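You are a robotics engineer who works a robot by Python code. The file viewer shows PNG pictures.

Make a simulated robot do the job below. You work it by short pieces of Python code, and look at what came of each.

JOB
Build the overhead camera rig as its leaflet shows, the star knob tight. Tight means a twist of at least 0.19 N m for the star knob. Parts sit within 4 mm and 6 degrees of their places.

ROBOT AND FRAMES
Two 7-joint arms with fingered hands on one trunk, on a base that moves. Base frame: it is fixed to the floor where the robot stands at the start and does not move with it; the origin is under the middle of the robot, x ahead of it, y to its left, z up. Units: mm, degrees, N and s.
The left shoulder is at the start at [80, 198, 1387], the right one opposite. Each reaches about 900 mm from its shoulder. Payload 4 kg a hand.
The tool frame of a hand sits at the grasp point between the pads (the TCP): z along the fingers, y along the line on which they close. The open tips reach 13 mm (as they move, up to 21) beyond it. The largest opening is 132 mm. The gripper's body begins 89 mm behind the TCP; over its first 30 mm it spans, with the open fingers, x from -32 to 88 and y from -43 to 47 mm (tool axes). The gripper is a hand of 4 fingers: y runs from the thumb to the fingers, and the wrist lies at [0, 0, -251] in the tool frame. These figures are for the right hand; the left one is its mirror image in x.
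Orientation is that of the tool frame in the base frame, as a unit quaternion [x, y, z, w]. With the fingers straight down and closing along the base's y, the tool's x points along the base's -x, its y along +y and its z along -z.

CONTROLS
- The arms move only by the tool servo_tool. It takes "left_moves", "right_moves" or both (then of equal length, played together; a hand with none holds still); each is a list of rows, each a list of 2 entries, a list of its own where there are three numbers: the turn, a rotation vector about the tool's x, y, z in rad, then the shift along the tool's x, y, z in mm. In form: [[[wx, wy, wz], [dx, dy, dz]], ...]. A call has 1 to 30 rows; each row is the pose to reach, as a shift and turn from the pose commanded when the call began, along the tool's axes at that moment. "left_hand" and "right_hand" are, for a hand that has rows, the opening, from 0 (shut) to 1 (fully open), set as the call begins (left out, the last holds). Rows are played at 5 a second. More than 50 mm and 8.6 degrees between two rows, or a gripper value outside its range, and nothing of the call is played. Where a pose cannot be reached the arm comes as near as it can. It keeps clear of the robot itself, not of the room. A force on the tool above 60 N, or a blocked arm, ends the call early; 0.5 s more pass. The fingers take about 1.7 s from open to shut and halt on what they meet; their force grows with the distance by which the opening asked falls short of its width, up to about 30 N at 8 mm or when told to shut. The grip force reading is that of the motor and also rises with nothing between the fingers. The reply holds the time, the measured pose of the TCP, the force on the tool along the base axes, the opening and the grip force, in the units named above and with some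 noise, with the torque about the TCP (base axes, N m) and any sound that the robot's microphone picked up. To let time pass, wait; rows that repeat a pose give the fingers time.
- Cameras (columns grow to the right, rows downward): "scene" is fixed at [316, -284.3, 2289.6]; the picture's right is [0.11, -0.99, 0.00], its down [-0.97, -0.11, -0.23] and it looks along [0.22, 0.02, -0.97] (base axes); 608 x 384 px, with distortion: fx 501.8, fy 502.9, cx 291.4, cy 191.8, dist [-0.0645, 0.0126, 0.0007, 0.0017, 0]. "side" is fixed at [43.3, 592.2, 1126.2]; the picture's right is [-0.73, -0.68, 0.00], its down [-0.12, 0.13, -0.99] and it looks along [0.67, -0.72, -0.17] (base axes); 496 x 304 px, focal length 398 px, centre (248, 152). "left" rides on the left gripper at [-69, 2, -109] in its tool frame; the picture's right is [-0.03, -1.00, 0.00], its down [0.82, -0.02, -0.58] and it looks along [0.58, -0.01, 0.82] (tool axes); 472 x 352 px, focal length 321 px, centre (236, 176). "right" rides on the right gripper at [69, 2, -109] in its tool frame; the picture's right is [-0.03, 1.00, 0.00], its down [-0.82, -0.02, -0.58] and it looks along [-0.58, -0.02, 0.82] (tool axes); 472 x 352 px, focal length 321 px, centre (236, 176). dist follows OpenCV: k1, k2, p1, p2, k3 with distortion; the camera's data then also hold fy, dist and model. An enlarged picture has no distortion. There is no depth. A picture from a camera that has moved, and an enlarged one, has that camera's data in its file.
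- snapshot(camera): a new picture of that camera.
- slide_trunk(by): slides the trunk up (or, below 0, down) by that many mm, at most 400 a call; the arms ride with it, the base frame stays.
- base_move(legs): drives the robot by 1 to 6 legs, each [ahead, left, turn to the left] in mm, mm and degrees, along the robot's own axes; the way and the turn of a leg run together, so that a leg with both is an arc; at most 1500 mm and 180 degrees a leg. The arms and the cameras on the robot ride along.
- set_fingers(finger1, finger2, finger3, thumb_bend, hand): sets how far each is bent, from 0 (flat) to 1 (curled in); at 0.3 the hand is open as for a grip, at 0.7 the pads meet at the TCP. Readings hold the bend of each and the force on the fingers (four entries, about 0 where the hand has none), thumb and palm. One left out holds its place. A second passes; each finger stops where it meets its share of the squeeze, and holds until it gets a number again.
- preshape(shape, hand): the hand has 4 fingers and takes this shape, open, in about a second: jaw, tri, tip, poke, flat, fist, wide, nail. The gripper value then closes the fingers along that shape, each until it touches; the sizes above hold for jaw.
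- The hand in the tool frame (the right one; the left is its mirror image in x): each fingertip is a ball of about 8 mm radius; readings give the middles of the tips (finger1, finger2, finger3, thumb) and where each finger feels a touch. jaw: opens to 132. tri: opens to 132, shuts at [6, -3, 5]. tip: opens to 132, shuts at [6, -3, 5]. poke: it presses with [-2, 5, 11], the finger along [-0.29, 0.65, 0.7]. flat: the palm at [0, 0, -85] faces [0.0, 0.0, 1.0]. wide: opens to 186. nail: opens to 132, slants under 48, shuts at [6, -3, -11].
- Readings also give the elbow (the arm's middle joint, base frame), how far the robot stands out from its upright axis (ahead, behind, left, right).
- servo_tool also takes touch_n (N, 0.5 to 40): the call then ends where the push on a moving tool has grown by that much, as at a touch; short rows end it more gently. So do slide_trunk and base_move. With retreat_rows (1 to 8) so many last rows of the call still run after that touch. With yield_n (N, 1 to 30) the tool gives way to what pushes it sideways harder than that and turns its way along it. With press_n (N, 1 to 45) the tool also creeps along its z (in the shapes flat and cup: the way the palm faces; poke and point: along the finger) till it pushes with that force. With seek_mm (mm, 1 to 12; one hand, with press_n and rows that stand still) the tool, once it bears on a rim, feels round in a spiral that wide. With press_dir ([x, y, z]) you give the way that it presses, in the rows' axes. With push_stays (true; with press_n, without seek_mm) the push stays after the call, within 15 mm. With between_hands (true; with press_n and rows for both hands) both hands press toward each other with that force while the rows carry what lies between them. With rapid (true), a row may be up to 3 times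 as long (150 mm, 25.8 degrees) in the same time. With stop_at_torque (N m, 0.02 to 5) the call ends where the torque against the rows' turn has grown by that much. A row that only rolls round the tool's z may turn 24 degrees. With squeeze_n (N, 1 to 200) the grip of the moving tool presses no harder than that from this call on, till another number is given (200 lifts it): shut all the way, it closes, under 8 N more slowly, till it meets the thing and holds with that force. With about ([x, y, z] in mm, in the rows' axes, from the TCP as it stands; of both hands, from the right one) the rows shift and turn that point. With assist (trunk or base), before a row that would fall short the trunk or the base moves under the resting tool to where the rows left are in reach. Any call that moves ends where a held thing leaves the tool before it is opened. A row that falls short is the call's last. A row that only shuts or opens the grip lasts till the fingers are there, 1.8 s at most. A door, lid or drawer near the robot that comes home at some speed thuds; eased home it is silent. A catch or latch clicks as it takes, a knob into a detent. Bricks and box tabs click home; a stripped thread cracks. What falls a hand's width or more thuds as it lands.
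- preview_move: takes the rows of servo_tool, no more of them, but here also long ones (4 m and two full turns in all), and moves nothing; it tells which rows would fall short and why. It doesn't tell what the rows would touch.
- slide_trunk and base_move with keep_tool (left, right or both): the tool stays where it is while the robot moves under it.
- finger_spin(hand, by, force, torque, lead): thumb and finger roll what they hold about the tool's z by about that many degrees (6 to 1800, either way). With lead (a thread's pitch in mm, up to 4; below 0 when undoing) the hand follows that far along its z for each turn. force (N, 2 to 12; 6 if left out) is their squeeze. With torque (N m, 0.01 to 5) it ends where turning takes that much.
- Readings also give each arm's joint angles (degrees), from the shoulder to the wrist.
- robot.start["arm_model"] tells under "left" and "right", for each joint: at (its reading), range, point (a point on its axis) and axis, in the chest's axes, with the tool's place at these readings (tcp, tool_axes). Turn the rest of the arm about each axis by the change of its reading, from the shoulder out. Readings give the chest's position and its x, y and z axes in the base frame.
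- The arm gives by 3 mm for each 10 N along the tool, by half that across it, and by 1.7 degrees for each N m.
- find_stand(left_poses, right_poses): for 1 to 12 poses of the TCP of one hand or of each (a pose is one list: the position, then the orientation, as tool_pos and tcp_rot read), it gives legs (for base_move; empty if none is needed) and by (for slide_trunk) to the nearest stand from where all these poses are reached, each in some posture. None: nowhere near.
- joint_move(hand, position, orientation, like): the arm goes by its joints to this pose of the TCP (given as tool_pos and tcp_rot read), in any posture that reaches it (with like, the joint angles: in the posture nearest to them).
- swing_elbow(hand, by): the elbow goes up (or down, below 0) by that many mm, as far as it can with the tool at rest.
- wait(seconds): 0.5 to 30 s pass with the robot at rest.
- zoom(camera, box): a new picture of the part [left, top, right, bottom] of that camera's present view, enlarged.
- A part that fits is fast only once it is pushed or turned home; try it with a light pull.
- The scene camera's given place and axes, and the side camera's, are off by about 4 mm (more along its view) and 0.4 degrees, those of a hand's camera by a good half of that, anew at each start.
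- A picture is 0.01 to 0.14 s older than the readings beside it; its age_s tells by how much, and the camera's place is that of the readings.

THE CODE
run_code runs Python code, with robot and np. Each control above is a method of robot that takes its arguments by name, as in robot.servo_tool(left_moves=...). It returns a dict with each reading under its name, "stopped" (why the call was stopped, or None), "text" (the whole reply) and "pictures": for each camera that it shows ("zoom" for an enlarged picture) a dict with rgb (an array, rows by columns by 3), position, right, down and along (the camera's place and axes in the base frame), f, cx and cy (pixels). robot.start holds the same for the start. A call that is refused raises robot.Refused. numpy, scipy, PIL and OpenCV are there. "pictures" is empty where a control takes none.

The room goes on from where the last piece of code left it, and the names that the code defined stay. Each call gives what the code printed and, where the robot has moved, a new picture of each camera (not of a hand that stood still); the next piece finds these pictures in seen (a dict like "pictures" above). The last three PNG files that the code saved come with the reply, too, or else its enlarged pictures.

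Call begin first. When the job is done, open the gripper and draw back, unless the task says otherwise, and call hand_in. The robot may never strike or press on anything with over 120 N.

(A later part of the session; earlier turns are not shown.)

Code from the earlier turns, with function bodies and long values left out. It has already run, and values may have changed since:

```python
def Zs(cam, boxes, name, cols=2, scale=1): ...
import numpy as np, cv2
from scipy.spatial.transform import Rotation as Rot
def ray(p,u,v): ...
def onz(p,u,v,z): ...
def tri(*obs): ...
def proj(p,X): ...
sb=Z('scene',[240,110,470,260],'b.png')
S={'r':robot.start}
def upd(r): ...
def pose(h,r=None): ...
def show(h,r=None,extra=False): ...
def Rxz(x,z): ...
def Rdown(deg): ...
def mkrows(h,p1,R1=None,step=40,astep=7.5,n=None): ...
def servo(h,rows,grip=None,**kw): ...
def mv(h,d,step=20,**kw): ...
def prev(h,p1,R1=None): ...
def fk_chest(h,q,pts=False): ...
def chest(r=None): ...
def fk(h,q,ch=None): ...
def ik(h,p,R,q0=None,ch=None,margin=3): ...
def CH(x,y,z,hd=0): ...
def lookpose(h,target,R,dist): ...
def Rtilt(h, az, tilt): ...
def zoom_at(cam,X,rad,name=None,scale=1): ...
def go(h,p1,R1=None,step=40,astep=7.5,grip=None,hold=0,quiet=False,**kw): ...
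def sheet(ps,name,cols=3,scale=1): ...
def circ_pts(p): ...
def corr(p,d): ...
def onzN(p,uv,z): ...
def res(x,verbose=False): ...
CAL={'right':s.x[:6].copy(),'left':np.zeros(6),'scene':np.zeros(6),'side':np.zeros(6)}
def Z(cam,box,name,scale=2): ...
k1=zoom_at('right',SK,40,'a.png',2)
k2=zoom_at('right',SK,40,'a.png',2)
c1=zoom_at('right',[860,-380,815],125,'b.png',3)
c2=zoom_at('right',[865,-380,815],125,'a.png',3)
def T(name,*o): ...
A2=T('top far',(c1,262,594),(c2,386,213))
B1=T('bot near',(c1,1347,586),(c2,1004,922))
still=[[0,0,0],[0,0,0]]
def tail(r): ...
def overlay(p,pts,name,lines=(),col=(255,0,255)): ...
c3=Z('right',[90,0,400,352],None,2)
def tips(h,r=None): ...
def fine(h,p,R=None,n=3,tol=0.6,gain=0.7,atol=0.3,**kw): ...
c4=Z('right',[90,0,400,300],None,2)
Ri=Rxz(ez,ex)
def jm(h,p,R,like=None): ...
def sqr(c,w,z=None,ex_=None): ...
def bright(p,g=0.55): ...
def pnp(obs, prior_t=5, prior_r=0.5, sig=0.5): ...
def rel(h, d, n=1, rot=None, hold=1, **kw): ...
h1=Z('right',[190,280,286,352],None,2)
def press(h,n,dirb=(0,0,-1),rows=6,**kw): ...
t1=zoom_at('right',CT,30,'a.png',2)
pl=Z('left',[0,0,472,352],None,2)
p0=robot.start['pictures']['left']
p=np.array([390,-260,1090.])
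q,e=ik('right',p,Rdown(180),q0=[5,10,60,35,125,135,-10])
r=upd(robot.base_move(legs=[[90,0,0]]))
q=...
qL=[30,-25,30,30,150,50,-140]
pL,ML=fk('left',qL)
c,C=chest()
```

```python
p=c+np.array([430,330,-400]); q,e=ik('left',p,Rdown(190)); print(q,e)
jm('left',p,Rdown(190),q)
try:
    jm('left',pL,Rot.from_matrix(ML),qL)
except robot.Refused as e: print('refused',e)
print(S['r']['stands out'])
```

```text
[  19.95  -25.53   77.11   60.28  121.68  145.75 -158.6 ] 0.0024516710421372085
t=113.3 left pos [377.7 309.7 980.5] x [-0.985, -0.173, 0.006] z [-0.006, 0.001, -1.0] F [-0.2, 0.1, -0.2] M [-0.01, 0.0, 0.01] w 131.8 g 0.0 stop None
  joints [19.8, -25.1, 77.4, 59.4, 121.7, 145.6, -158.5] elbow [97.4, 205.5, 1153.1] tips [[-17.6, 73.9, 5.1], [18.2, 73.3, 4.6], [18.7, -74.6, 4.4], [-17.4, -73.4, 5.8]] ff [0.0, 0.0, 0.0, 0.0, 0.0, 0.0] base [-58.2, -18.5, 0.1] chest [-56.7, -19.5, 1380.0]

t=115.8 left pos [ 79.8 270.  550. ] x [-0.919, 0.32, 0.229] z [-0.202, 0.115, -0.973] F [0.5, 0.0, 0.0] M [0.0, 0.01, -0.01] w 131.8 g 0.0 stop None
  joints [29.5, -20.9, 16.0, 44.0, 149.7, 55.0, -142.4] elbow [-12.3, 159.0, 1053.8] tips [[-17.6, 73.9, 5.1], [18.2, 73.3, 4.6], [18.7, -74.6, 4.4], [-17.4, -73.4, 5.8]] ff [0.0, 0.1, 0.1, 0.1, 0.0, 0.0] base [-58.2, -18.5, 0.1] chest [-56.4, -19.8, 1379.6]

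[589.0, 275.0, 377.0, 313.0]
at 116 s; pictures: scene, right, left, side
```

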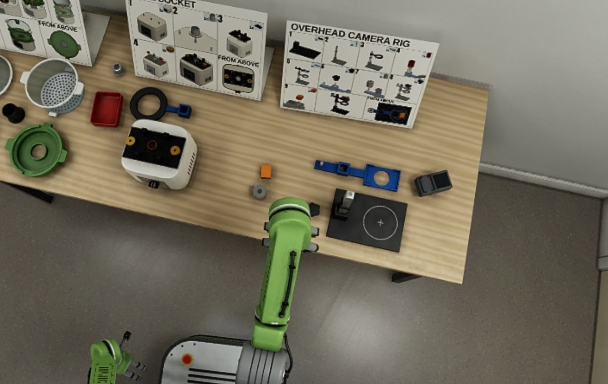

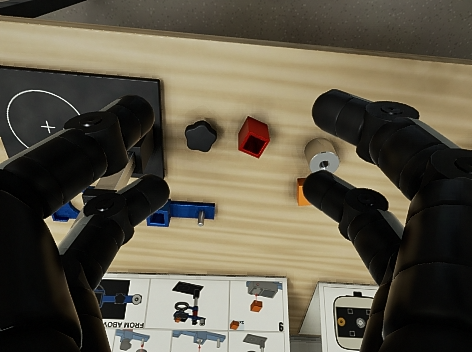

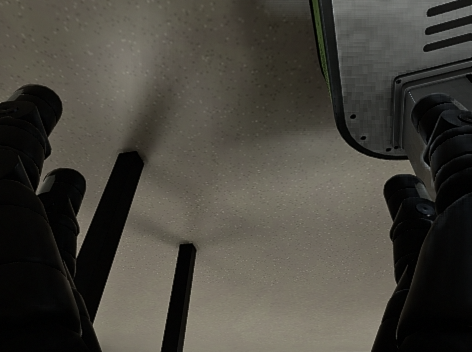

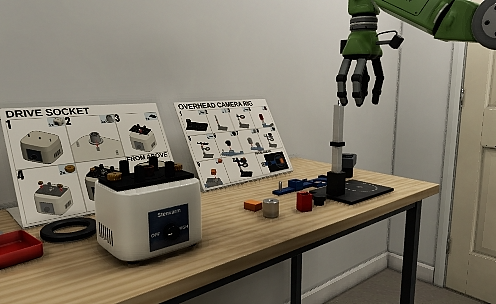

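```python
CAL['side']=np.zeros(6)
sr=Z('scene',[100,70,230,200],'a.png',2)
sd=Z('side',[20,140,220,270],'b.png',2)
obs=[(sb,735,575,np.array([596.8,-513.2,812])),(sb,544,506,np.array([608.3,-394.8,879])),(sb,435,269,np.array([754.56,-320.45,836.8])),(sb,303,78,B1),(sb,718,128,A2)]
d,rs=pnp(obs,4,0.4); print(d[:3],np.degrees(d[3:]),rs); CAL['scene']=d; sr=corr(sr,d)
```

```text
[ 1.93  8.25 -5.02] [ 0.5  -0.37 -0.05] [[-0.73 -1.16]
 [ 0.71  1.94]
 [ 0.22  0.82]
 [-0.07 -1.24]
 [-0.1  -0.24]]
at 116 s; pictures: a.png, b.png
```

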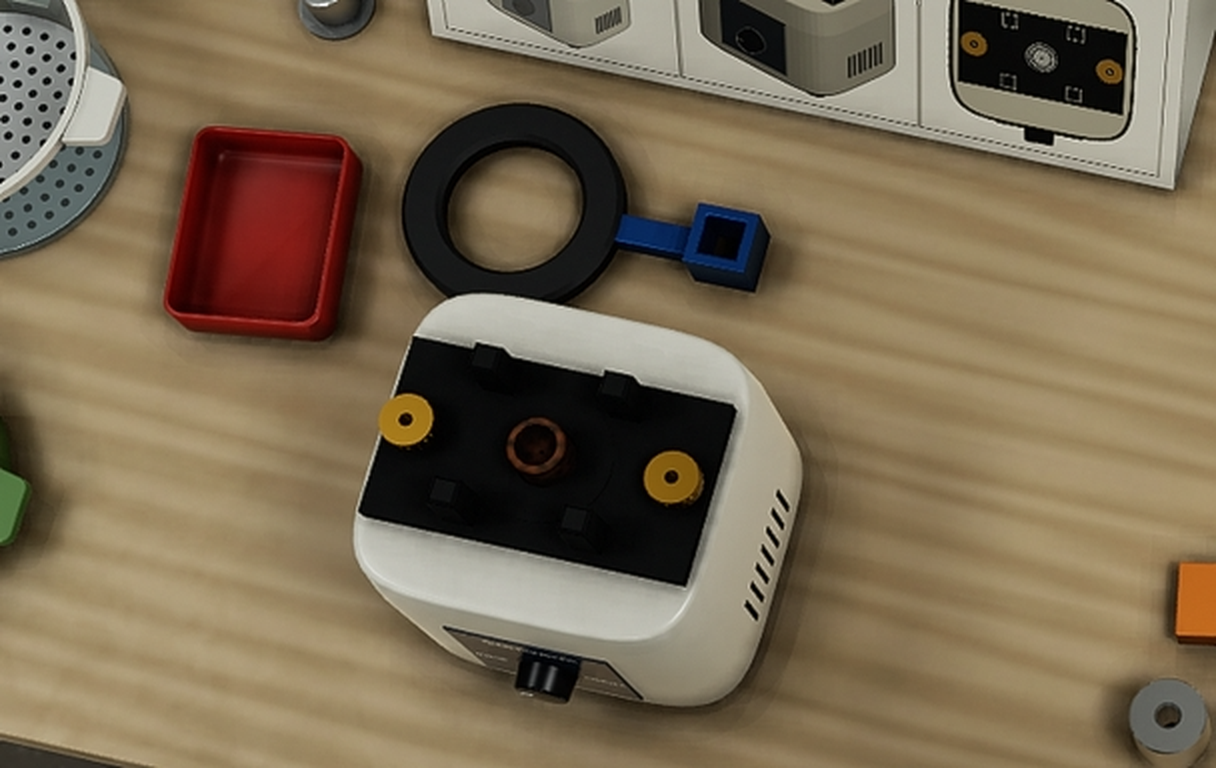

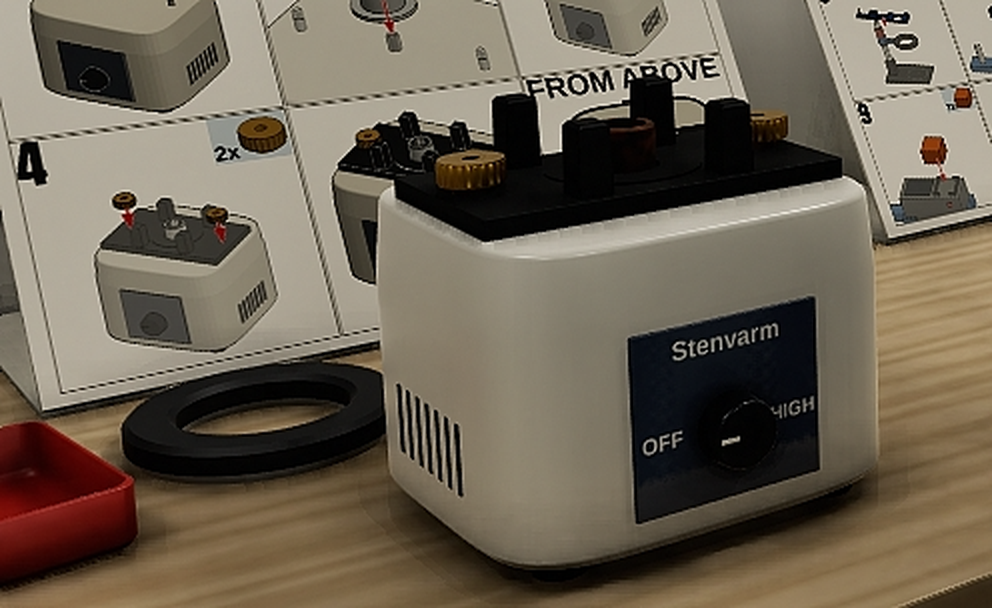

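```python
T('nut L',(sr,406,419),(sd,470,158)); T('nut R',(sr,672,477),(sd,765,116)); T('post',(sr,489,357),(sd,515,96)); T('post',(sr,575,523),(sd,729,101))
print('sleeve',onz(sr,721,234,829),'ring c',onz(sr,513,203,813),'ring edge',onz(sr,617,232,813))
for u,v in [(470,294),(560,304),(700,340),(735,360)]: print('appl back',onz(sr,u,v,925))
for u,v in [(433,35),(1173,187),(800,112)]: print('leaflet foot',onz(sr,u,v,803))
```

```text
nut L [723.86 228.27 957.37] 0.8
nut R [708.22  94.8  957.02] 0.38
post [754.63 189.04 972.82] 1.34
post [677.41 133.81 972.95] 1.75
sleeve [885.02 128.23 829.  ] ring c [896.87 248.36 813.  ] ring edge [886.34 189.14 813.  ]
appl back [801.76 220.5  925.  ]
appl back [801.42 174.84 925.  ]
appl back [790.21 102.24 925.  ]
appl back [781.7   83.24 925.  ]
leaflet foot [994.97 314.15 803.  ]
leaflet foot [ 949.5 -106.4  803. ]
leaflet foot [971.3  103.87 803.  ]
at 116 s; pictures: none, as the robot has not moved
```

```python
r=upd(robot.base_move(legs=[[318,168,0],[0,0,20]])); print(tail(r)); show('right',extra=True)
RS=np.array([886,160,815.])
R=Rtilt('right',110,15); p=lookpose('right',RS,R,370); print(p,*ik('right',p,R)); prev('right',p,R)
```

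```text
t=119.4 right pos [ 846.7  106.5 1089.4] x [-0.941, -0.339, -0.002] z [0.002, -0.002, -1.0] F [0.1, 0.0, -0.5] M [-0.02, -0.01, 0.0] w 59.9 g 0.0 stop None
  joints [5.5, 0.5, 82.6, 35.4, 104.5, 165.0, 9.4] elbow [566.5, 33.7, 1227.1] tips [[18.0, 38.5, 4.9], [-18.5, 36.8, 4.6], [-17.6, -38.2, 4.1], [20.3, -38.0, 4.6]] ff [0.1, 0.0, 0.0, 0.1, 0.0, 0.0] base [258.8, 149.5, 20.0] chest [259.5, 150.2, 1381.7]
[ 860.35  246.16 1038.87] [ -1.67  25.65  31.97  60.16 128.29 157.73 120.93] 0.008359206937524807
every row is in reach
right fingertips at the last pose, as now bent (base frame): [[890.0, 277.0, 1039.0], [902.0, 245.0, 1030.0], [830.0, 219.0, 1030.0], [818.0, 252.0, 1039.0]]
at 119 s; pictures: scene, right, left, side
```

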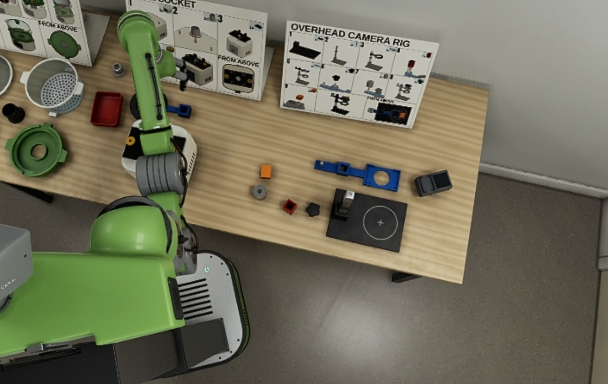

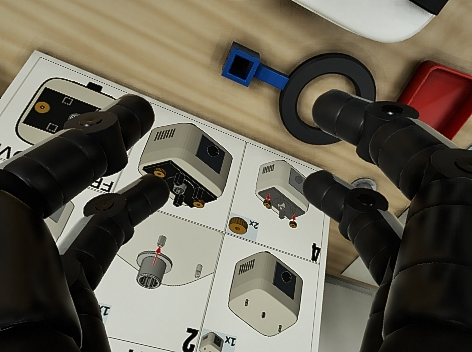

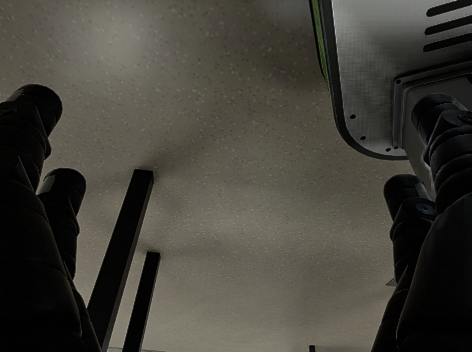

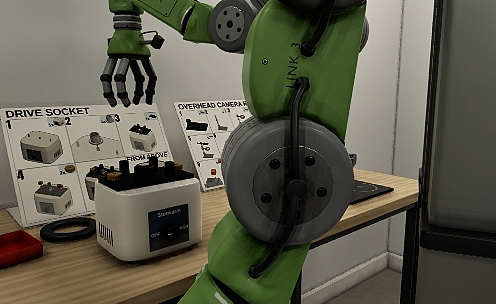

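```python
g1=zoom_at('right',[886,150,820],48,None,2); overlay(bright(g1,0.7),[],'a.png')
R=Rtilt('right',84,5); p=np.array([885,240,960.]); print(*ik('right',p,R))
go('right',[870,180,1050],Rtilt('right',110,5),grip=0.6)
go('right',p,R,hold=3,step=25); show('right',extra=True)
g2=zoom_at('right',[886,150,820],48,None,2); overlay(bright(g2,0.7),[],'b.png')
```

```text
[ -4.98  24.06  33.37  47.08 138.98 127.54 166.64] 0.0070019857385284195
t=122.3 right pos [ 868.6  180.4 1050.2] x [-0.339, 0.937, 0.088] z [-0.03, 0.082, -0.996] F [-0.4, 0.9, 1.1] M [0.01, 0.01, 0.02] w 77.5 g 0.1 stop None
t=124.6 right pos [886.6 241.2 961.3] x [0.097, 0.992, 0.082] z [0.007, 0.082, -0.997] F [0.0, 0.3, -0.2] M [0.0, 0.0, -0.01] w 77.5 g 0.2 stop None
t=124.6 right pos [886.6 241.2 961.3] x [0.097, 0.992, 0.082] z [0.007, 0.082, -0.997] F [0.0, 0.3, -0.2] M [0.0, 0.0, -0.01] w 77.5 g 0.2 stop None
  joints [-5.1, 31.2, 14.6, 63.5, 133.4, 135.9, 161.2] elbow [610.0, 90.9, 1144.7] tips [[18.1, 46.4, 5.0], [-17.9, 46.5, 5.1], [-17.1, -46.8, 5.0], [19.0, -46.9, 4.8]] ff [0.0, 0.0, 0.0, 0.0, 0.0, 0.0] base [258.7, 149.5, 20.0] chest [259.1, 150.4, 1380.4]
at 125 s; pictures: scene, right, side, a.png, b.png
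```

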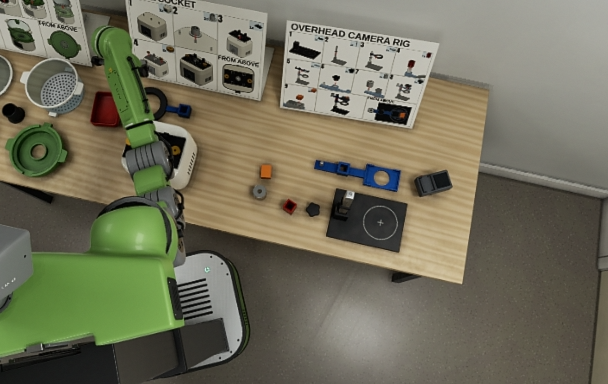

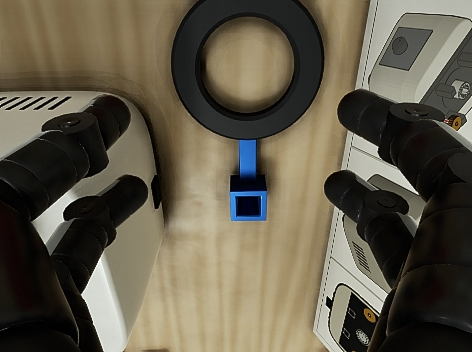

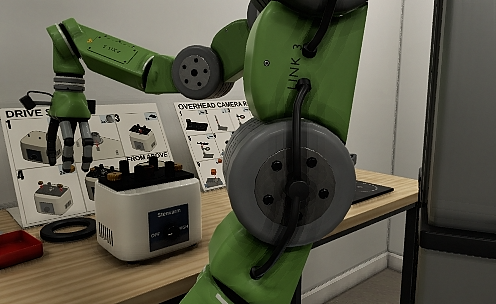

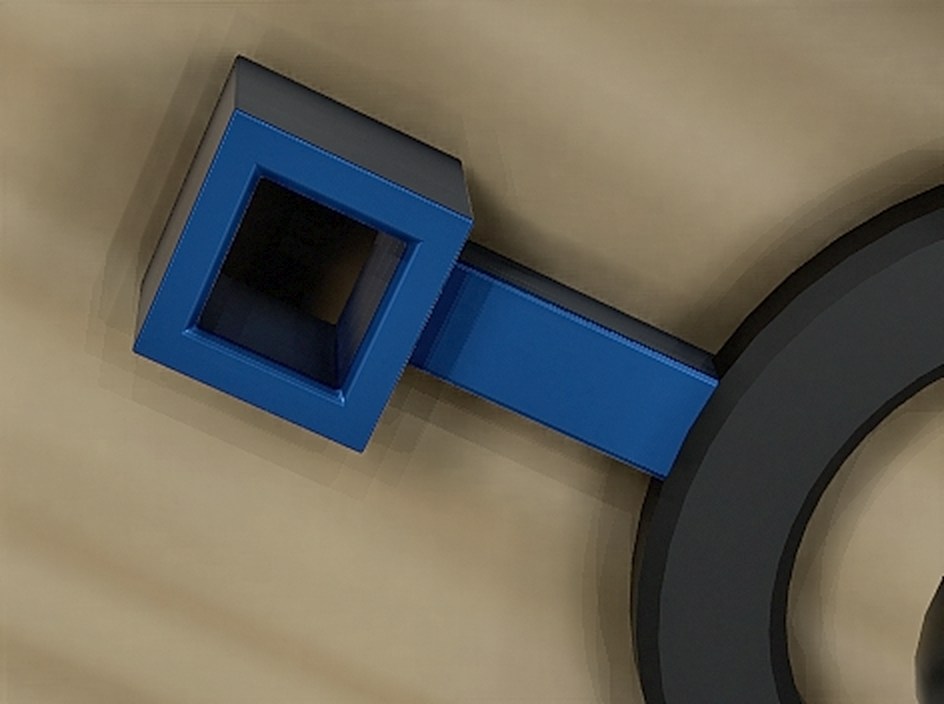

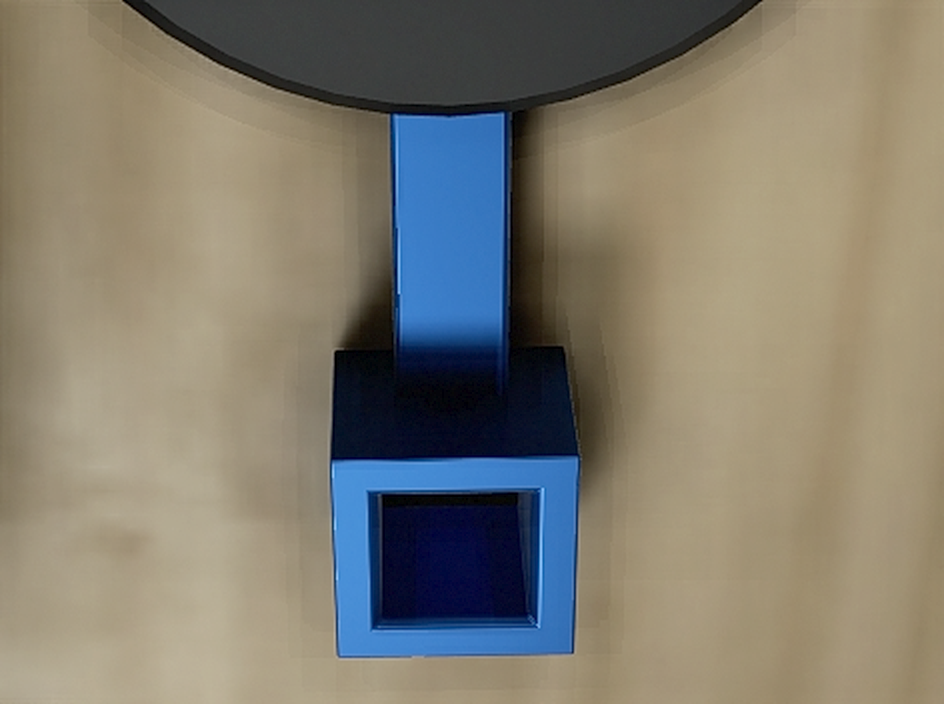

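```python
Q=[T('s',(g1,236,110),(g2,338,657)),T('s',(g1,472,220),(g2,332,460)),T('s',(g1,362,451),(g2,579,457)),T('s',(g1,134,349),(g2,574,653))]
RSc=np.mean(Q,0); print(RSc,[np.linalg.norm(Q[i]-Q[(i+1)%4]).round(1) for i in range(4)])
T('foot -x+y',(g1,461,160),(g2,335,350))
def plane(p,a,b):
    o,d1=ray(p,*a);_,d2=ray(p,*b);n=np.cross(d1,d2);return o,n/np.linalg.norm(n)
def hit(p,uv,pl):
    o,d=ray(p,*uv);return o+d*((pl[0]-o)@pl[1])/(d@pl[1])
pl=plane(g2,(398,340),(395,113)); N1=hit(g1,(458,264),pl);N2=hit(g1,(718,381),pl); print(N1,N2)
pl=plane(g2,(505,340),(508,113)); N3=hit(g1,(412,364),pl);N4=hit(g1,(667,477),pl); print(N3,N4)
d=(N2-N1)+(N4-N3); print('neck az',np.degrees(np.arctan2(d[1],d[0]))); d=(Q[1]-Q[0])+(Q[2]-Q[3]); print('sleeve az',np.degrees(np.arctan2(d[1],d[0])))
print('hole',[onz(g2,u,v,RSc[2]) for u,v in [(368,491),(544,489),(541,628),(372,629)]])
g3=Z('right',[150,0,350,150],None,2); overlay(bright(g3,0.7),[],'a.png')
```

```text
s [862.92 109.3  829.98] 0.0
s [866.42 142.52 829.51] 0.11
s [899.66 139.21 829.95] 0.12
s [896.32 105.79 829.7 ] 0.22
[881.33 124.2  829.78] [np.float64(33.4), np.float64(33.4), np.float64(33.6), np.float64(33.6)]
foot -x+y [866.33 142.76 800.27] 0.12
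[876.04 145.23 814.21] [880.43 186.1  811.22]
[890.93 144.04 813.98] [895.32 184.64 811.81]
neck az 83.84633411411718
sleeve az 84.14543906731278
hole [array([870.75, 137.04, 829.78]), array([894.64, 134.43, 829.78]), array([892.22, 110.79, 829.78]), array([868.36, 113.54, 829.78])]
at 125 s; pictures: a.png
```

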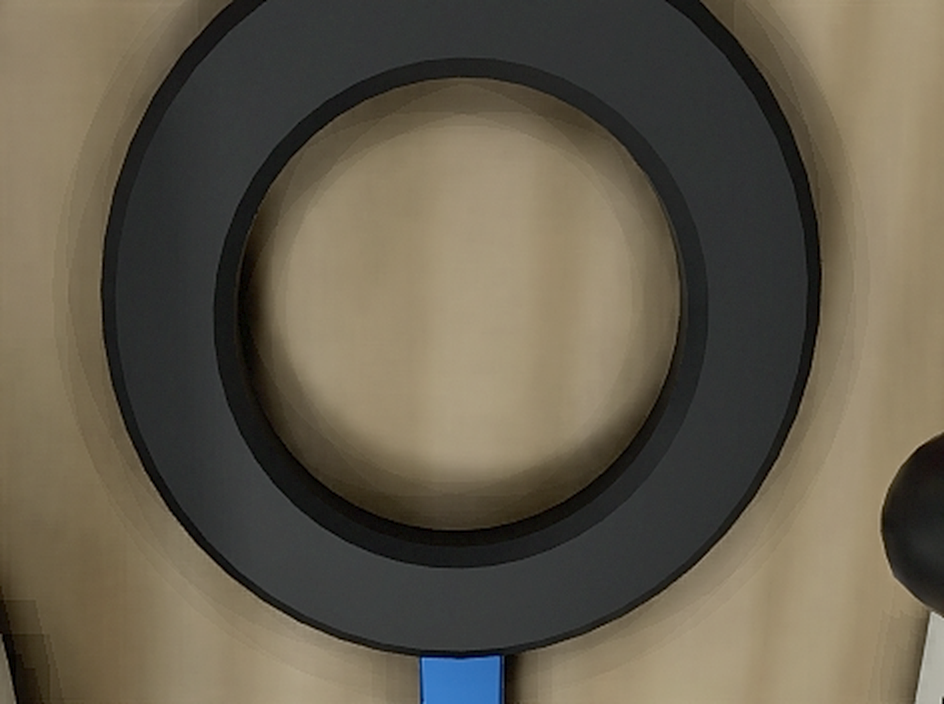

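```python
def uvec(az): return np.array([np.cos(np.radians(az)),np.sin(np.radians(az)),0])
u=uvec(84.1); Rr=Rtilt('right',84.1,-20)
Mr=np.array([881.3,124.2,815.8])+u*24; Tr=Mr-Rr.apply([0,0,4.5]); print(Tr,Rr.as_matrix())
print(*ik('right',Tr,Rr)); print(*ik('right',Tr+[0,0,60],Rr))
prev('right',Tr+[0,0,60],Rr); prev('right',Tr,Rr)
# the place pose
Rp=Rtilt('right',263.7,-20); Tp=np.array([608.5,-394,1090+15.8])+uvec(263.7)*24-Rp.apply([0,0,4.5])
for b in [(0,-200,0),(50,-250,0),(80,-300,0),(30,-300,0),(50,-100,-15)]:
    for dz in [0,-125]:
        print(b,dz,*ik('right',Tp+[0,0,dz],Rp,q0=[5,20,50,35,140,100,-40],ch=CH(b[0],b[1],1400,b[2])))
```

```text
[883.93 149.6  820.03] [[ 0.1   0.99 -0.04]
 [ 0.93 -0.1  -0.34]
 [-0.34  0.   -0.94]]
[ -5.1   42.76 -12.09  55.27 124.61 117.52 169.  ] 26.37452713986234
[ -6.13  38.41   4.61  47.16 118.76 125.5  166.3 ] 0.0017081791202038317
every row is in reach
right fingertips at the last pose, as now bent (base frame): [[932.0, 159.0, 868.0], [928.0, 125.0, 880.0], [835.0, 135.0, 880.0], [839.0, 170.0, 867.0]]
right hand would fall short: row 2 (row 2: joint 7 at its end (1 is at the shoulder); short by 35.0 mm and 5.0 degrees; another posture of the arm reaches the last pose; with assist the robot looks for a place from which the rows are in reach)
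right fingertips at the last pose, as now bent (base frame): [[932.0, 159.0, 808.0], [929.0, 125.0, 820.0], [835.0, 135.0, 820.0], [839.0, 170.0, 807.0]]
(0, -200, 0) 0 [ 11.8   21.77  68.84  17.88 146.6  140.84 -53.11] 0.00176451018597401
(0, -200, 0) -125 [ 11.79  18.49  50.84  28.21 157.55 122.98 -45.15] 0.0006504592763860998
(50, -250, 0) 0 [  7.1    2.75  84.83  24.92 143.62 145.26 -50.58] 0.002356852492887948
(50, -250, 0) -125 [  7.1    0.4   62.57  39.69 154.71 128.14 -42.1 ] 0.0013005959845693341
(80, -300, 0) 0 [  1.11  -7.81  89.89  33.36 142.39 146.86 -45.2 ] 0.0025743945848161133
(80, -300, 0) -125 [  1.1   -8.49  65.45  48.62 153.97 129.28 -36.19] 0.0016611897248273275
(30, -300, 0) 0 [  1.     8.53  76.85  28.05 145.32 142.75 -42.66] 0.001823469984063119
(30, -300, 0) -125 [  0.99   5.81  57.7   38.71 156.97 124.09 -34.05] 0.0009401815530587356
(50, -100, -15) 0 [  5.48  31.66  61.64  11.24 147.01 139.39 -61.75] 0.001873343351436854
(50, -100, -15) -125 [  5.47  28.48  43.76  21.5  157.57 122.   -54.1 ] 0.0012226857097892203
at 125 s; pictures: scene, side
```

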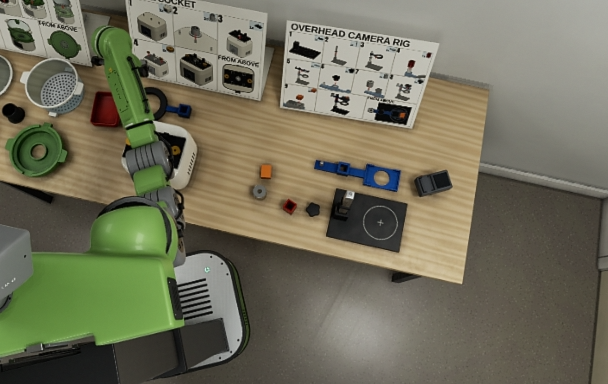

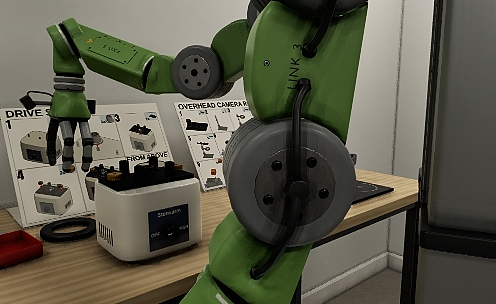

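```python
print(onz(corr(robot.start['pictures']['scene'],CAL['scene']),50,200,0))
for b in [(260,150,1300,20),(260,250,1380,20),(260,250,1330,20),(270,300,1340,15),(280,330,1350,10)]:
    ch=CH(*b); q,e=ik('right',Tr,Rr,ch=ch); pp,M,P=fk_chest('right',q,True); P=ch[0]+P@ch[1].T
    print(b,q.round(0),round(e,1),P[3:].round(0).tolist())
```

```text
[687.27 929.83   0.  ]
(260, 150, 1300, 20) [ -6.  36.   8.  49. 115. 131. 161.] 0.0 [[618.0, 99.0, 1071.0], [707.0, 144.0, 1042.0], [893.0, 235.0, 1056.0], [890.0, 211.0, 990.0]]
(260, 250, 1380, 20) [  4.  32.   3.  50. 124. 113. 165.] 0.0 [[604.0, 151.0, 1120.0], [694.0, 177.0, 1075.0], [893.0, 235.0, 1056.0], [890.0, 211.0, 990.0]]
(260, 250, 1330, 20) [  4.  27.  10.  57. 116. 127. 155.] 0.0 [[598.0, 149.0, 1069.0], [694.0, 177.0, 1041.0], [893.0, 235.0, 1056.0], [890.0, 211.0, 990.0]]
(270, 300, 1340, 15) [  3.  26.   9.  58. 118. 123. 153.] 0.0 [[593.0, 172.0, 1075.0], [690.0, 192.0, 1044.0], [893.0, 235.0, 1056.0], [890.0, 211.0, 990.0]]
(280, 330, 1350, 10) [  0.  28.   7.  56. 120. 119. 154.] 0.0 [[591.0, 184.0, 1085.0], [688.0, 200.0, 1052.0], [893.0, 235.0, 1056.0], [890.0, 211.0, 990.0]]
at 125 s; pictures: none, as the robot has not moved
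```

```python
def base_to(x,y,hd,**kw):
    bx,by,bh=S['r']['robot x, y, heading']; d=Rot.from_euler('z',-bh,degrees=True).apply([x-bx,y-by,0])
    legs=[[float(d[0]),float(d[1]),0.]] if np.hypot(d[0],d[1])>3 else []
    if abs(hd-bh)>0.7: legs.append([0.,0.,float(hd-bh)])
    r=upd(robot.base_move(legs=legs,**kw)); print('base',r['robot x, y, heading'],r['stopped'],tail(r)); return r
def armpts(h):
    c,C=chest(); P=fk_chest(h,S['r'][h+'_joint angles'],True)[2]; return (c+P@C.T).round(0)
go('right',[885,190,1000],Rtilt('right',88,-5))
base_to(280,280,20,keep_tool='right'); show('right',extra=True)
prev('right',Tr,Rr)
```

```text
t=125.5 right pos [884.7 188.6 999.4] x [0.044, 0.996, -0.08] z [-0.0, -0.081, -0.997] F [0.1, -0.8, -1.1] M [-0.01, -0.01, -0.03] w 77.5 g 0.0 stop None
base [278.0, 282.2, 20.2] None 
t=128.7 right pos [884.6 188.9 999.4] x [0.041, 0.996, -0.083] z [-0.003, -0.083, -0.997] F [0.1, -0.2, 0.0] M [-0.03, 0.03, 0.01] w 77.5 g 0.0 stop None
  joints [9.5, 8.0, 46.9, 61.7, 102.9, 161.4, 118.8] elbow [599.2, 156.0, 1148.4] tips [[18.1, 46.4, 5.0], [-17.9, 46.5, 5.1], [-17.1, -46.8, 5.0], [19.0, -46.9, 4.8]] ff [0.0, 0.0, 0.0, 0.0, 0.1, 0.0] base [278.0, 282.2, 20.2] chest [278.9, 282.9, 1378.6]
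every row is in reach
right fingertips at the last pose, as now bent (base frame): [[932.0, 160.0, 809.0], [929.0, 126.0, 821.0], [835.0, 136.0, 821.0], [839.0, 171.0, 808.0]]
at 129 s; pictures: scene, right, left, side
```

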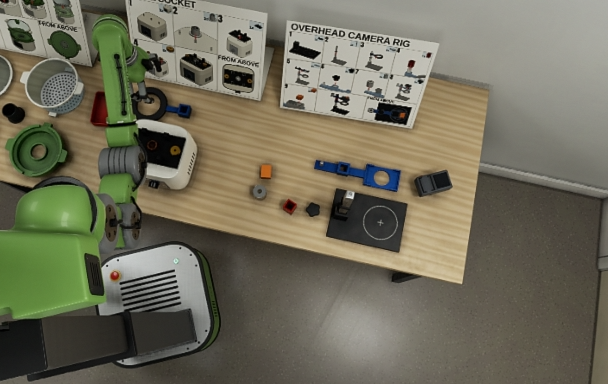

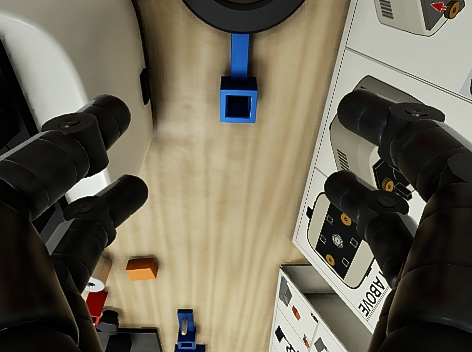

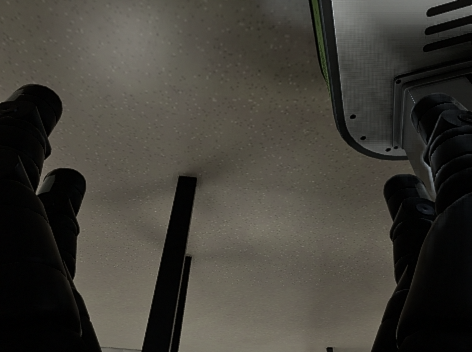

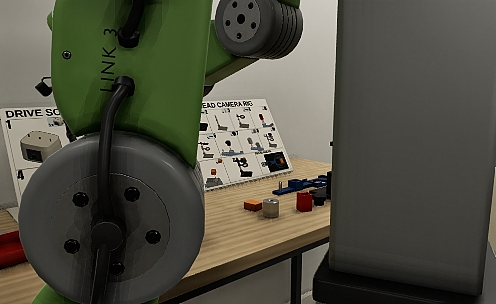

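```python
servo('right',[still],0.40)
go('right',Tr+[0,0,50],Rr,step=20,hold=2); fine('right',Tr+[0,0,50],Rr); show('right',extra=True); print(armpts('right'))
g4=Z('right',[90,30,400,300],None,2); overlay(bright(g4,0.8),Q+[N2,N4]+list(tips('right')),'a.png')
```

```text
t=132.0 right pos [884.7 150.5 869.3] x [0.098, 0.934, -0.343] z [-0.037, -0.341, -0.939] F [0.7, -0.5, -1.1] M [0.01, -0.01, -0.02] w 53.0 g 0.1 stop None
t=134.3 right pos [884.9 149.6 870.4] x [0.097, 0.935, -0.341] z [-0.027, -0.34, -0.94] F [-0.9, -1.3, 0.9] M [0.02, -0.01, 0.01] w 53.0 g 0.1 stop None
   err [ 0.97 -0.    0.37] [-0.   -0.44  0.13]
t=134.3 right pos [884.9 149.6 870.4] x [0.097, 0.935, -0.341] z [-0.027, -0.34, -0.94] F [-0.9, -1.3, 0.9] M [0.02, -0.01, 0.01] w 53.0 g 0.1 stop None
  joints [6.7, 17.0, 18.3, 62.3, 113.9, 129.6, 149.1] elbow [588.1, 161.4, 1100.9] tips [[18.6, 34.2, 4.5], [-18.4, 33.6, 4.7], [-17.8, -33.9, 5.1], [19.4, -33.0, 5.7]] ff [0.0, 0.0, 0.0, 0.0, 0.0, 0.1] base [278.0, 282.0, 20.2] chest [279.3, 281.9, 1380.0]
[[ 419.  124. 1480.]
 [ 419.  124. 1380.]
 [ 467.  135. 1220.]
 [ 590.  165. 1104.]
 [ 689.  188. 1081.]
 [ 889.  236. 1109.]
 [ 887.  212. 1043.]]
at 134 s; pictures: scene, right, side, a.png
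```

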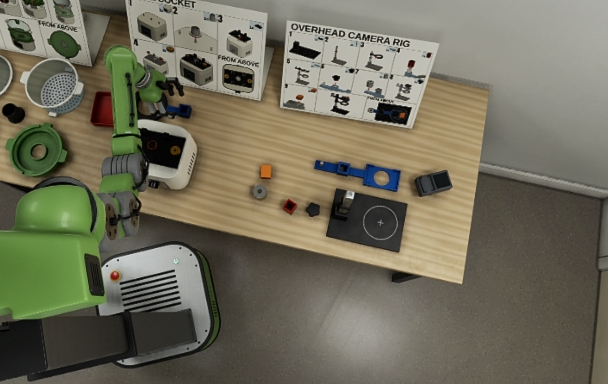

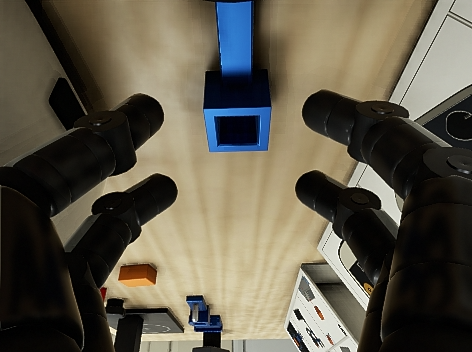

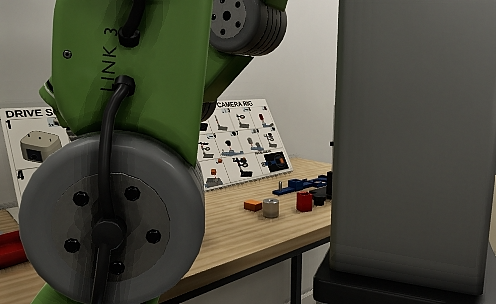

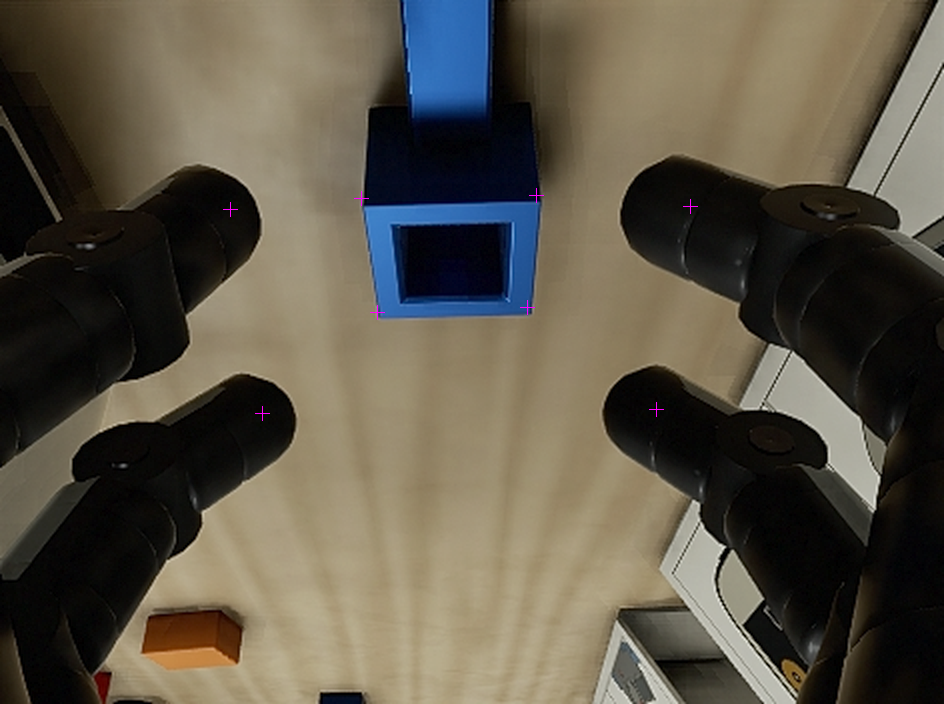

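```python
def mount(cam='right'):
    r=upd(robot.wait(seconds=0.5)); p=robot.zoom(camera=cam,box=[0,0,472,352])['pictures']['zoom']; t,R=pose(cam)
    C=np.stack([p['right'],p['down'],p['along']],1)
    print(t,R.inv().apply(p['position']-t),np.round(R.inv().as_matrix()@C,4).T.tolist()); return R.inv().apply(p['position']-t),R.inv().as_matrix()@C
print(pose('right')[0]); ms=[mount() for _ in range(3)]
g4=Z('right',[90,30,400,300],None,2); print(proj(g4,tips('right')))
```

```text
[884.9 149.6 870.4]
[885.  149.6 870.4] [  68.01   -0.17 -109.6 ] [[-0.0256, 0.9997, 0.0023], [-0.8166, -0.0196, -0.5767], [-0.5765, -0.0166, 0.817]]
[885.  149.6 870.4] [  68.01   -0.17 -109.6 ] [[-0.0256, 0.9997, 0.0023], [-0.8167, -0.0195, -0.5768], [-0.5765, -0.0166, 0.817]]
[885.  149.6 870.4] [  68.01   -0.17 -109.6 ] [[-0.0256, 0.9997, 0.0023], [-0.8167, -0.0196, -0.5768], [-0.5765, -0.0167, 0.817]]
[[691.58 206.8 ]
 [657.08 409.45]
 [263.12 412.91]
 [231.21 209.05]]
at 136 s; pictures: scene, side, 225_zoom.png, 227_zoom.png, 228_zoom.png
```

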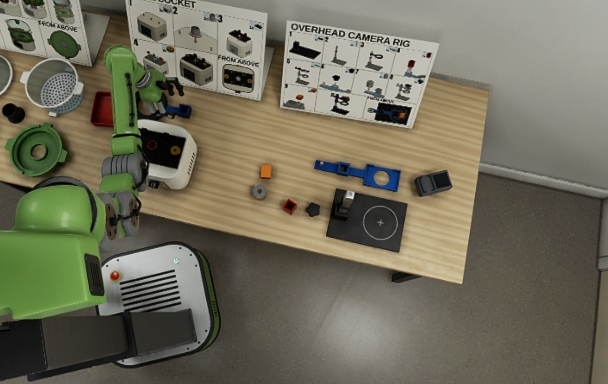

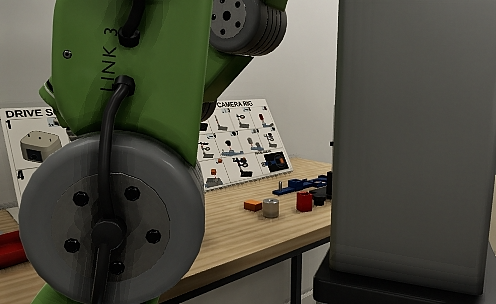

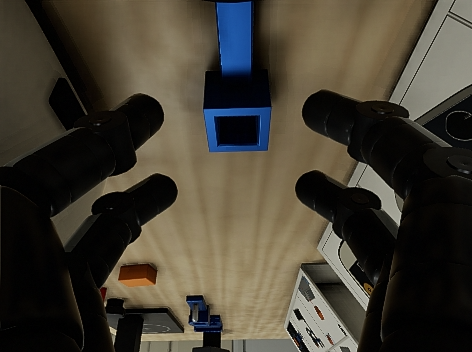

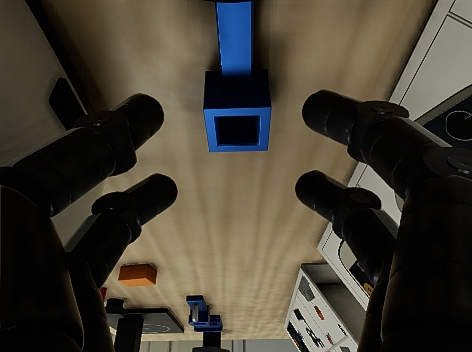

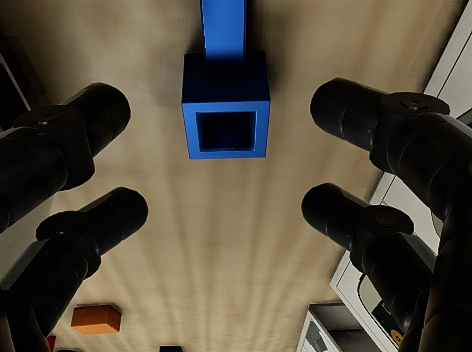

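```python
MC=ms[-1][1]; U_,_,V_=np.linalg.svd(MC); MC=U_@V_
def uncorr(p):
    d=CAL['right']; C=np.stack([p['right'],p['down'],p['along']],1)@Rot.from_rotvec(d[3:]).as_matrix().T
    return p['position']-C@d[:3],C
data=[(np.array(t),)+uncorr(p) for t,p in [([597.1,-537.1,973.],k1),([620.4,-469.7,976.3],k2),([767.8,-376.,1004.9],c1),([796.3,-452.,959.9],c2),([872.8,-335.9,866.6],c3),([871.7,-335.2,820.3],c4),([606.9,-394.5,990.2],h1),([541.9,-386.2,1098.5],t1),([846.7,106.5,1089.4],g1),([886.6,241.2,961.3],g2),([885,149.6,870.4],g4)]]
A=[];b=[]
for t,cp,C in data:
    R=C@MC.T; A.append(np.c_[R,-np.eye(3)]); b.append(cp-t)
A=np.vstack(A);b=np.concatenate(b); x=np.linalg.lstsq(A,b,rcond=None)[0]; print(x); print((A@x-b).reshape(-1,3))
```

```text
[  68.84    1.73 -109.02    1.81    0.23   -0.23]
[[ 0.18 -0.21 -1.4 ]
 [ 0.6   0.05 -0.23]
 [-1.55 -0.84 -0.52]
 [ 0.1  -0.46  0.32]
 [-0.43  0.58 -0.02]
 [-0.12  0.76  1.43]
 [-0.55 -0.12  0.79]
 [ 0.8  -0.31 -1.32]
 [ 0.26 -0.13 -0.18]
 [ 0.56  0.53  1.71]
 [ 0.15  0.16 -0.59]]
at 136 s; pictures: none, as the robot has not moved
```

```python
MP=np.array([68.84,1.73,-109.02])
print(S['r']['pictures'].keys())
_rawpose=lambda h,r=None:(np.array((r or S['r'])[h+'_tool_pos'],float), Rot.from_quat((r or S['r'])[h+'_tcp_rot']))
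def pose(h,r=None):
    r=r or S['r']; t,R=_rawpose(h,r)
    if h!='right': return t,R
    if '_cp' not in r:
        if 'right' in r.get('pictures',{}): r['_cp']=np.array(r['pictures']['right']['position'],float)
        else: r['_cp']=np.array(robot.snapshot(camera='right')['pictures']['right']['position'],float)
    return r['_cp']-R.apply(MP),R
show('right')
go('right',Tr+[0,0,12],Rr,step=8,hold=2,touch_n=5); print(armpts('right')[3:])
fine('right',Tr+[0,0,5],Rr,touch_n=5)
g5=Z('right',[90,0,400,270],None,2); overlay(bright(g5,0.8),Q+[N2,N4]+list(tips('right')),'a.png')
```

```text
dict_keys([])
t=135.8 right pos [883.04 149.21 871.21] x [0.097, 0.935, -0.341] z [-0.027, -0.34, -0.94] F [0.2, -0.4, 0.7] M [0.0, 0.01, 0.0] w 53.0 g 0.1 stop None
t=138.0 right pos [882.61 149.51 830.41] x [0.099, 0.933, -0.345] z [-0.042, -0.342, -0.939] F [0.3, -0.1, 0.2] M [0.02, 0.0, -0.02] w 53.0 g 0.1 stop None
[[ 594.  165. 1101.]
 [ 690.  188. 1066.]
 [ 891.  236. 1068.]
 [ 889.  212. 1003.]]
t=140.4 right pos [883.8  148.75 825.25] x [0.096, 0.935, -0.342] z [-0.033, -0.34, -0.94] F [0.5, -0.5, -0.1] M [0.0, 0.01, 0.0] w 53.0 g 0.0 stop None
   err [-0.12 -0.86  0.22] [ 0.02 -0.12  0.08]
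at 140 s; pictures: scene, right, side, a.png
```

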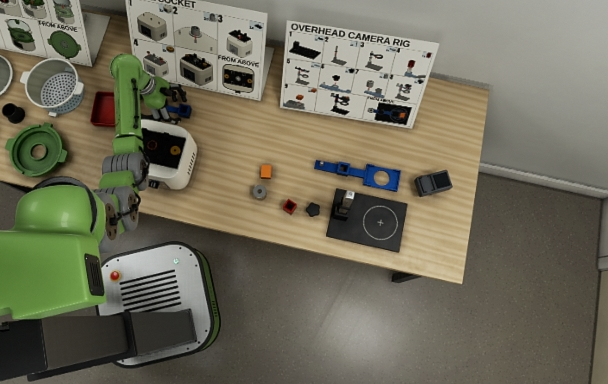

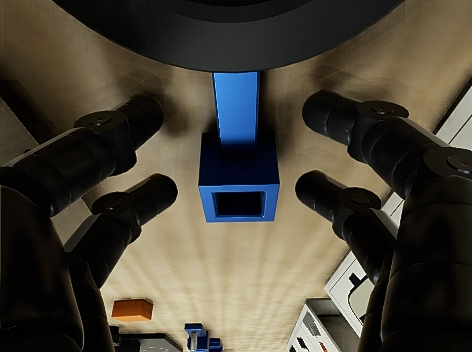

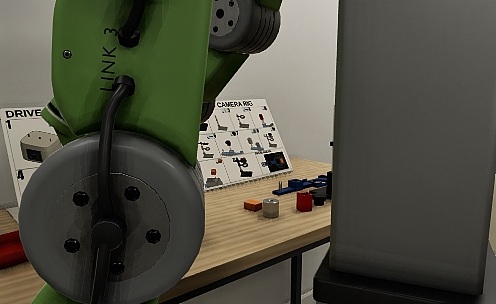

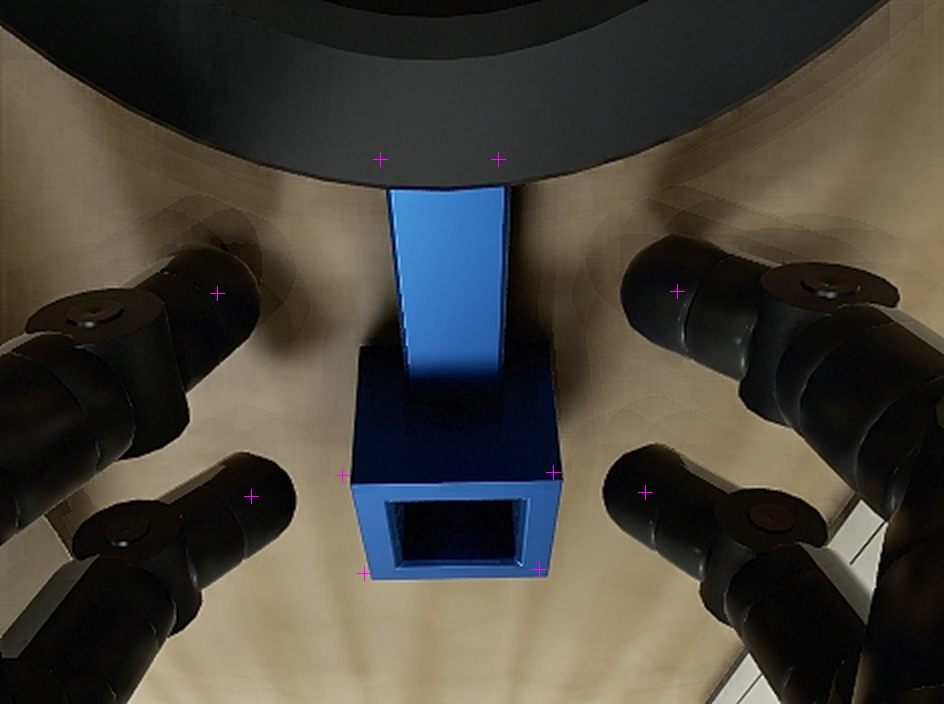

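```python
rel('right',[1.2,0,0],n=1,hold=1)
r=rel('right',[0,0,-7],n=7,hold=2,touch_n=3); print(tips('right'),r['right_finger forces'])
```

```text
t=141.3 right pos [884.5  149.85 823.05] x [0.096, 0.935, -0.342] z [-0.033, -0.34, -0.94] F [0.1, 0.4, 0.5] M [-0.05, -0.02, -0.01] w 53.0 g 0.0 stop None
t=143.1 right pos [885.7  150.85 821.65] x [0.096, 0.935, -0.342] z [-0.033, -0.34, -0.94] F [0.0, -0.4, 1.4] M [0.0, -0.07, -0.01] w 52.6 g 0.2 stop stopped in row 7 (right hand): the force on the tool changed by as much as was asked; the commanded pose now lies on the row's line, as far along as the tool got
[[921.12 161.83 809.85]
 [917.21 128.64 823.58]
 [850.1  135.91 822.86]
 [852.52 170.27 810.14]] [1.2, 0.1, 0.1, 0.1, 0.0, 0.0]
at 143 s; pictures: scene, right, side
```

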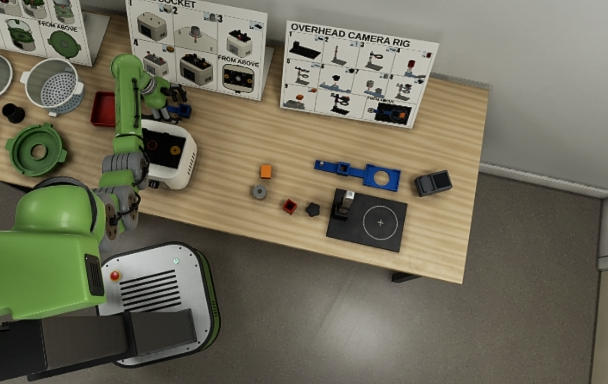

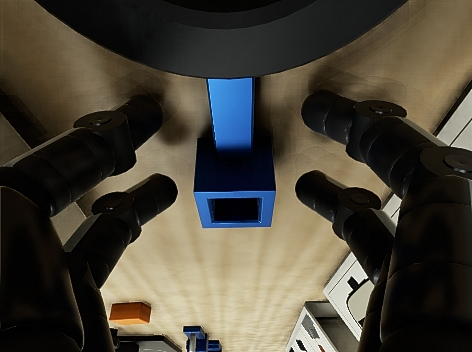

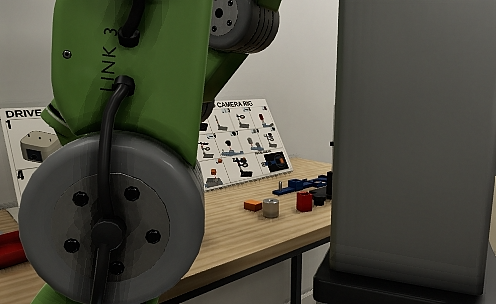

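```python
rel('right',[-0.4,0,0.7],n=1,hold=1)
r=servo('right',[still]*3,0.0,squeeze_n=10); show('right',extra=True)
r=servo('right',[still]*3,0.0,squeeze_n=200); show('right',extra=True); print(tips('right'))
g6=Z('right',[90,0,400,270],None,2); overlay(bright(g6,0.8),list(tips('right')),'a.png')
```

```text
t=144.0 right pos [883.53 150.1  821.91] x [0.099, 0.935, -0.34] z [-0.035, -0.339, -0.94] F [0.1, 0.3, -0.4] M [-0.01, 0.0, 0.01] w 53.4 g 0.1 stop None
t=146.6 right pos [884.47 151.57 821.91] x [0.096, 0.935, -0.34] z [-0.034, -0.339, -0.94] F [-0.1, -0.1, 0.2] M [0.01, 0.02, 0.04] w 18.0 g 10.3 stop None
  joints [6.8, 21.5, 10.2, 57.3, 121.7, 117.3, 159.1] elbow [596.4, 164.6, 1097.8] tips [[18.0, 14.1, 6.0], [-18.2, 22.7, 5.1], [-17.8, -22.7, 4.9], [18.5, -12.5, 5.1]] ff [8.4, 9.2, 8.2, 0.0, 9.4, 0.1] base [278.0, 282.0, 20.2] chest [279.5, 281.9, 1380.0]
t=147.3 right pos [884.37 151.57 821.71] x [0.096, 0.935, -0.34] z [-0.034, -0.339, -0.94] F [-0.4, 0.7, -0.2] M [-0.03, 0.0, 0.07] w 17.7 g 30.0 stop None
  joints [6.7, 21.5, 10.2, 57.3, 121.7, 117.3, 159.1] elbow [596.4, 164.6, 1097.8] tips [[17.9, 13.9, 4.8], [-17.9, 22.5, 4.9], [-17.8, -21.6, 4.1], [18.6, -11.5, 3.4]] ff [26.2, 26.8, 25.8, 0.0, 27.5, 0.0] base [278.0, 282.0, 20.2] chest [279.6, 281.9, 1380.0]
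[[899.75 165.27 811.12]
 [904.87 130.87 823.21]
 [861.04 135.72 823.9 ]
 [874.6  168.98 812.18]]
at 147 s; pictures: scene, right, side, a.png
```

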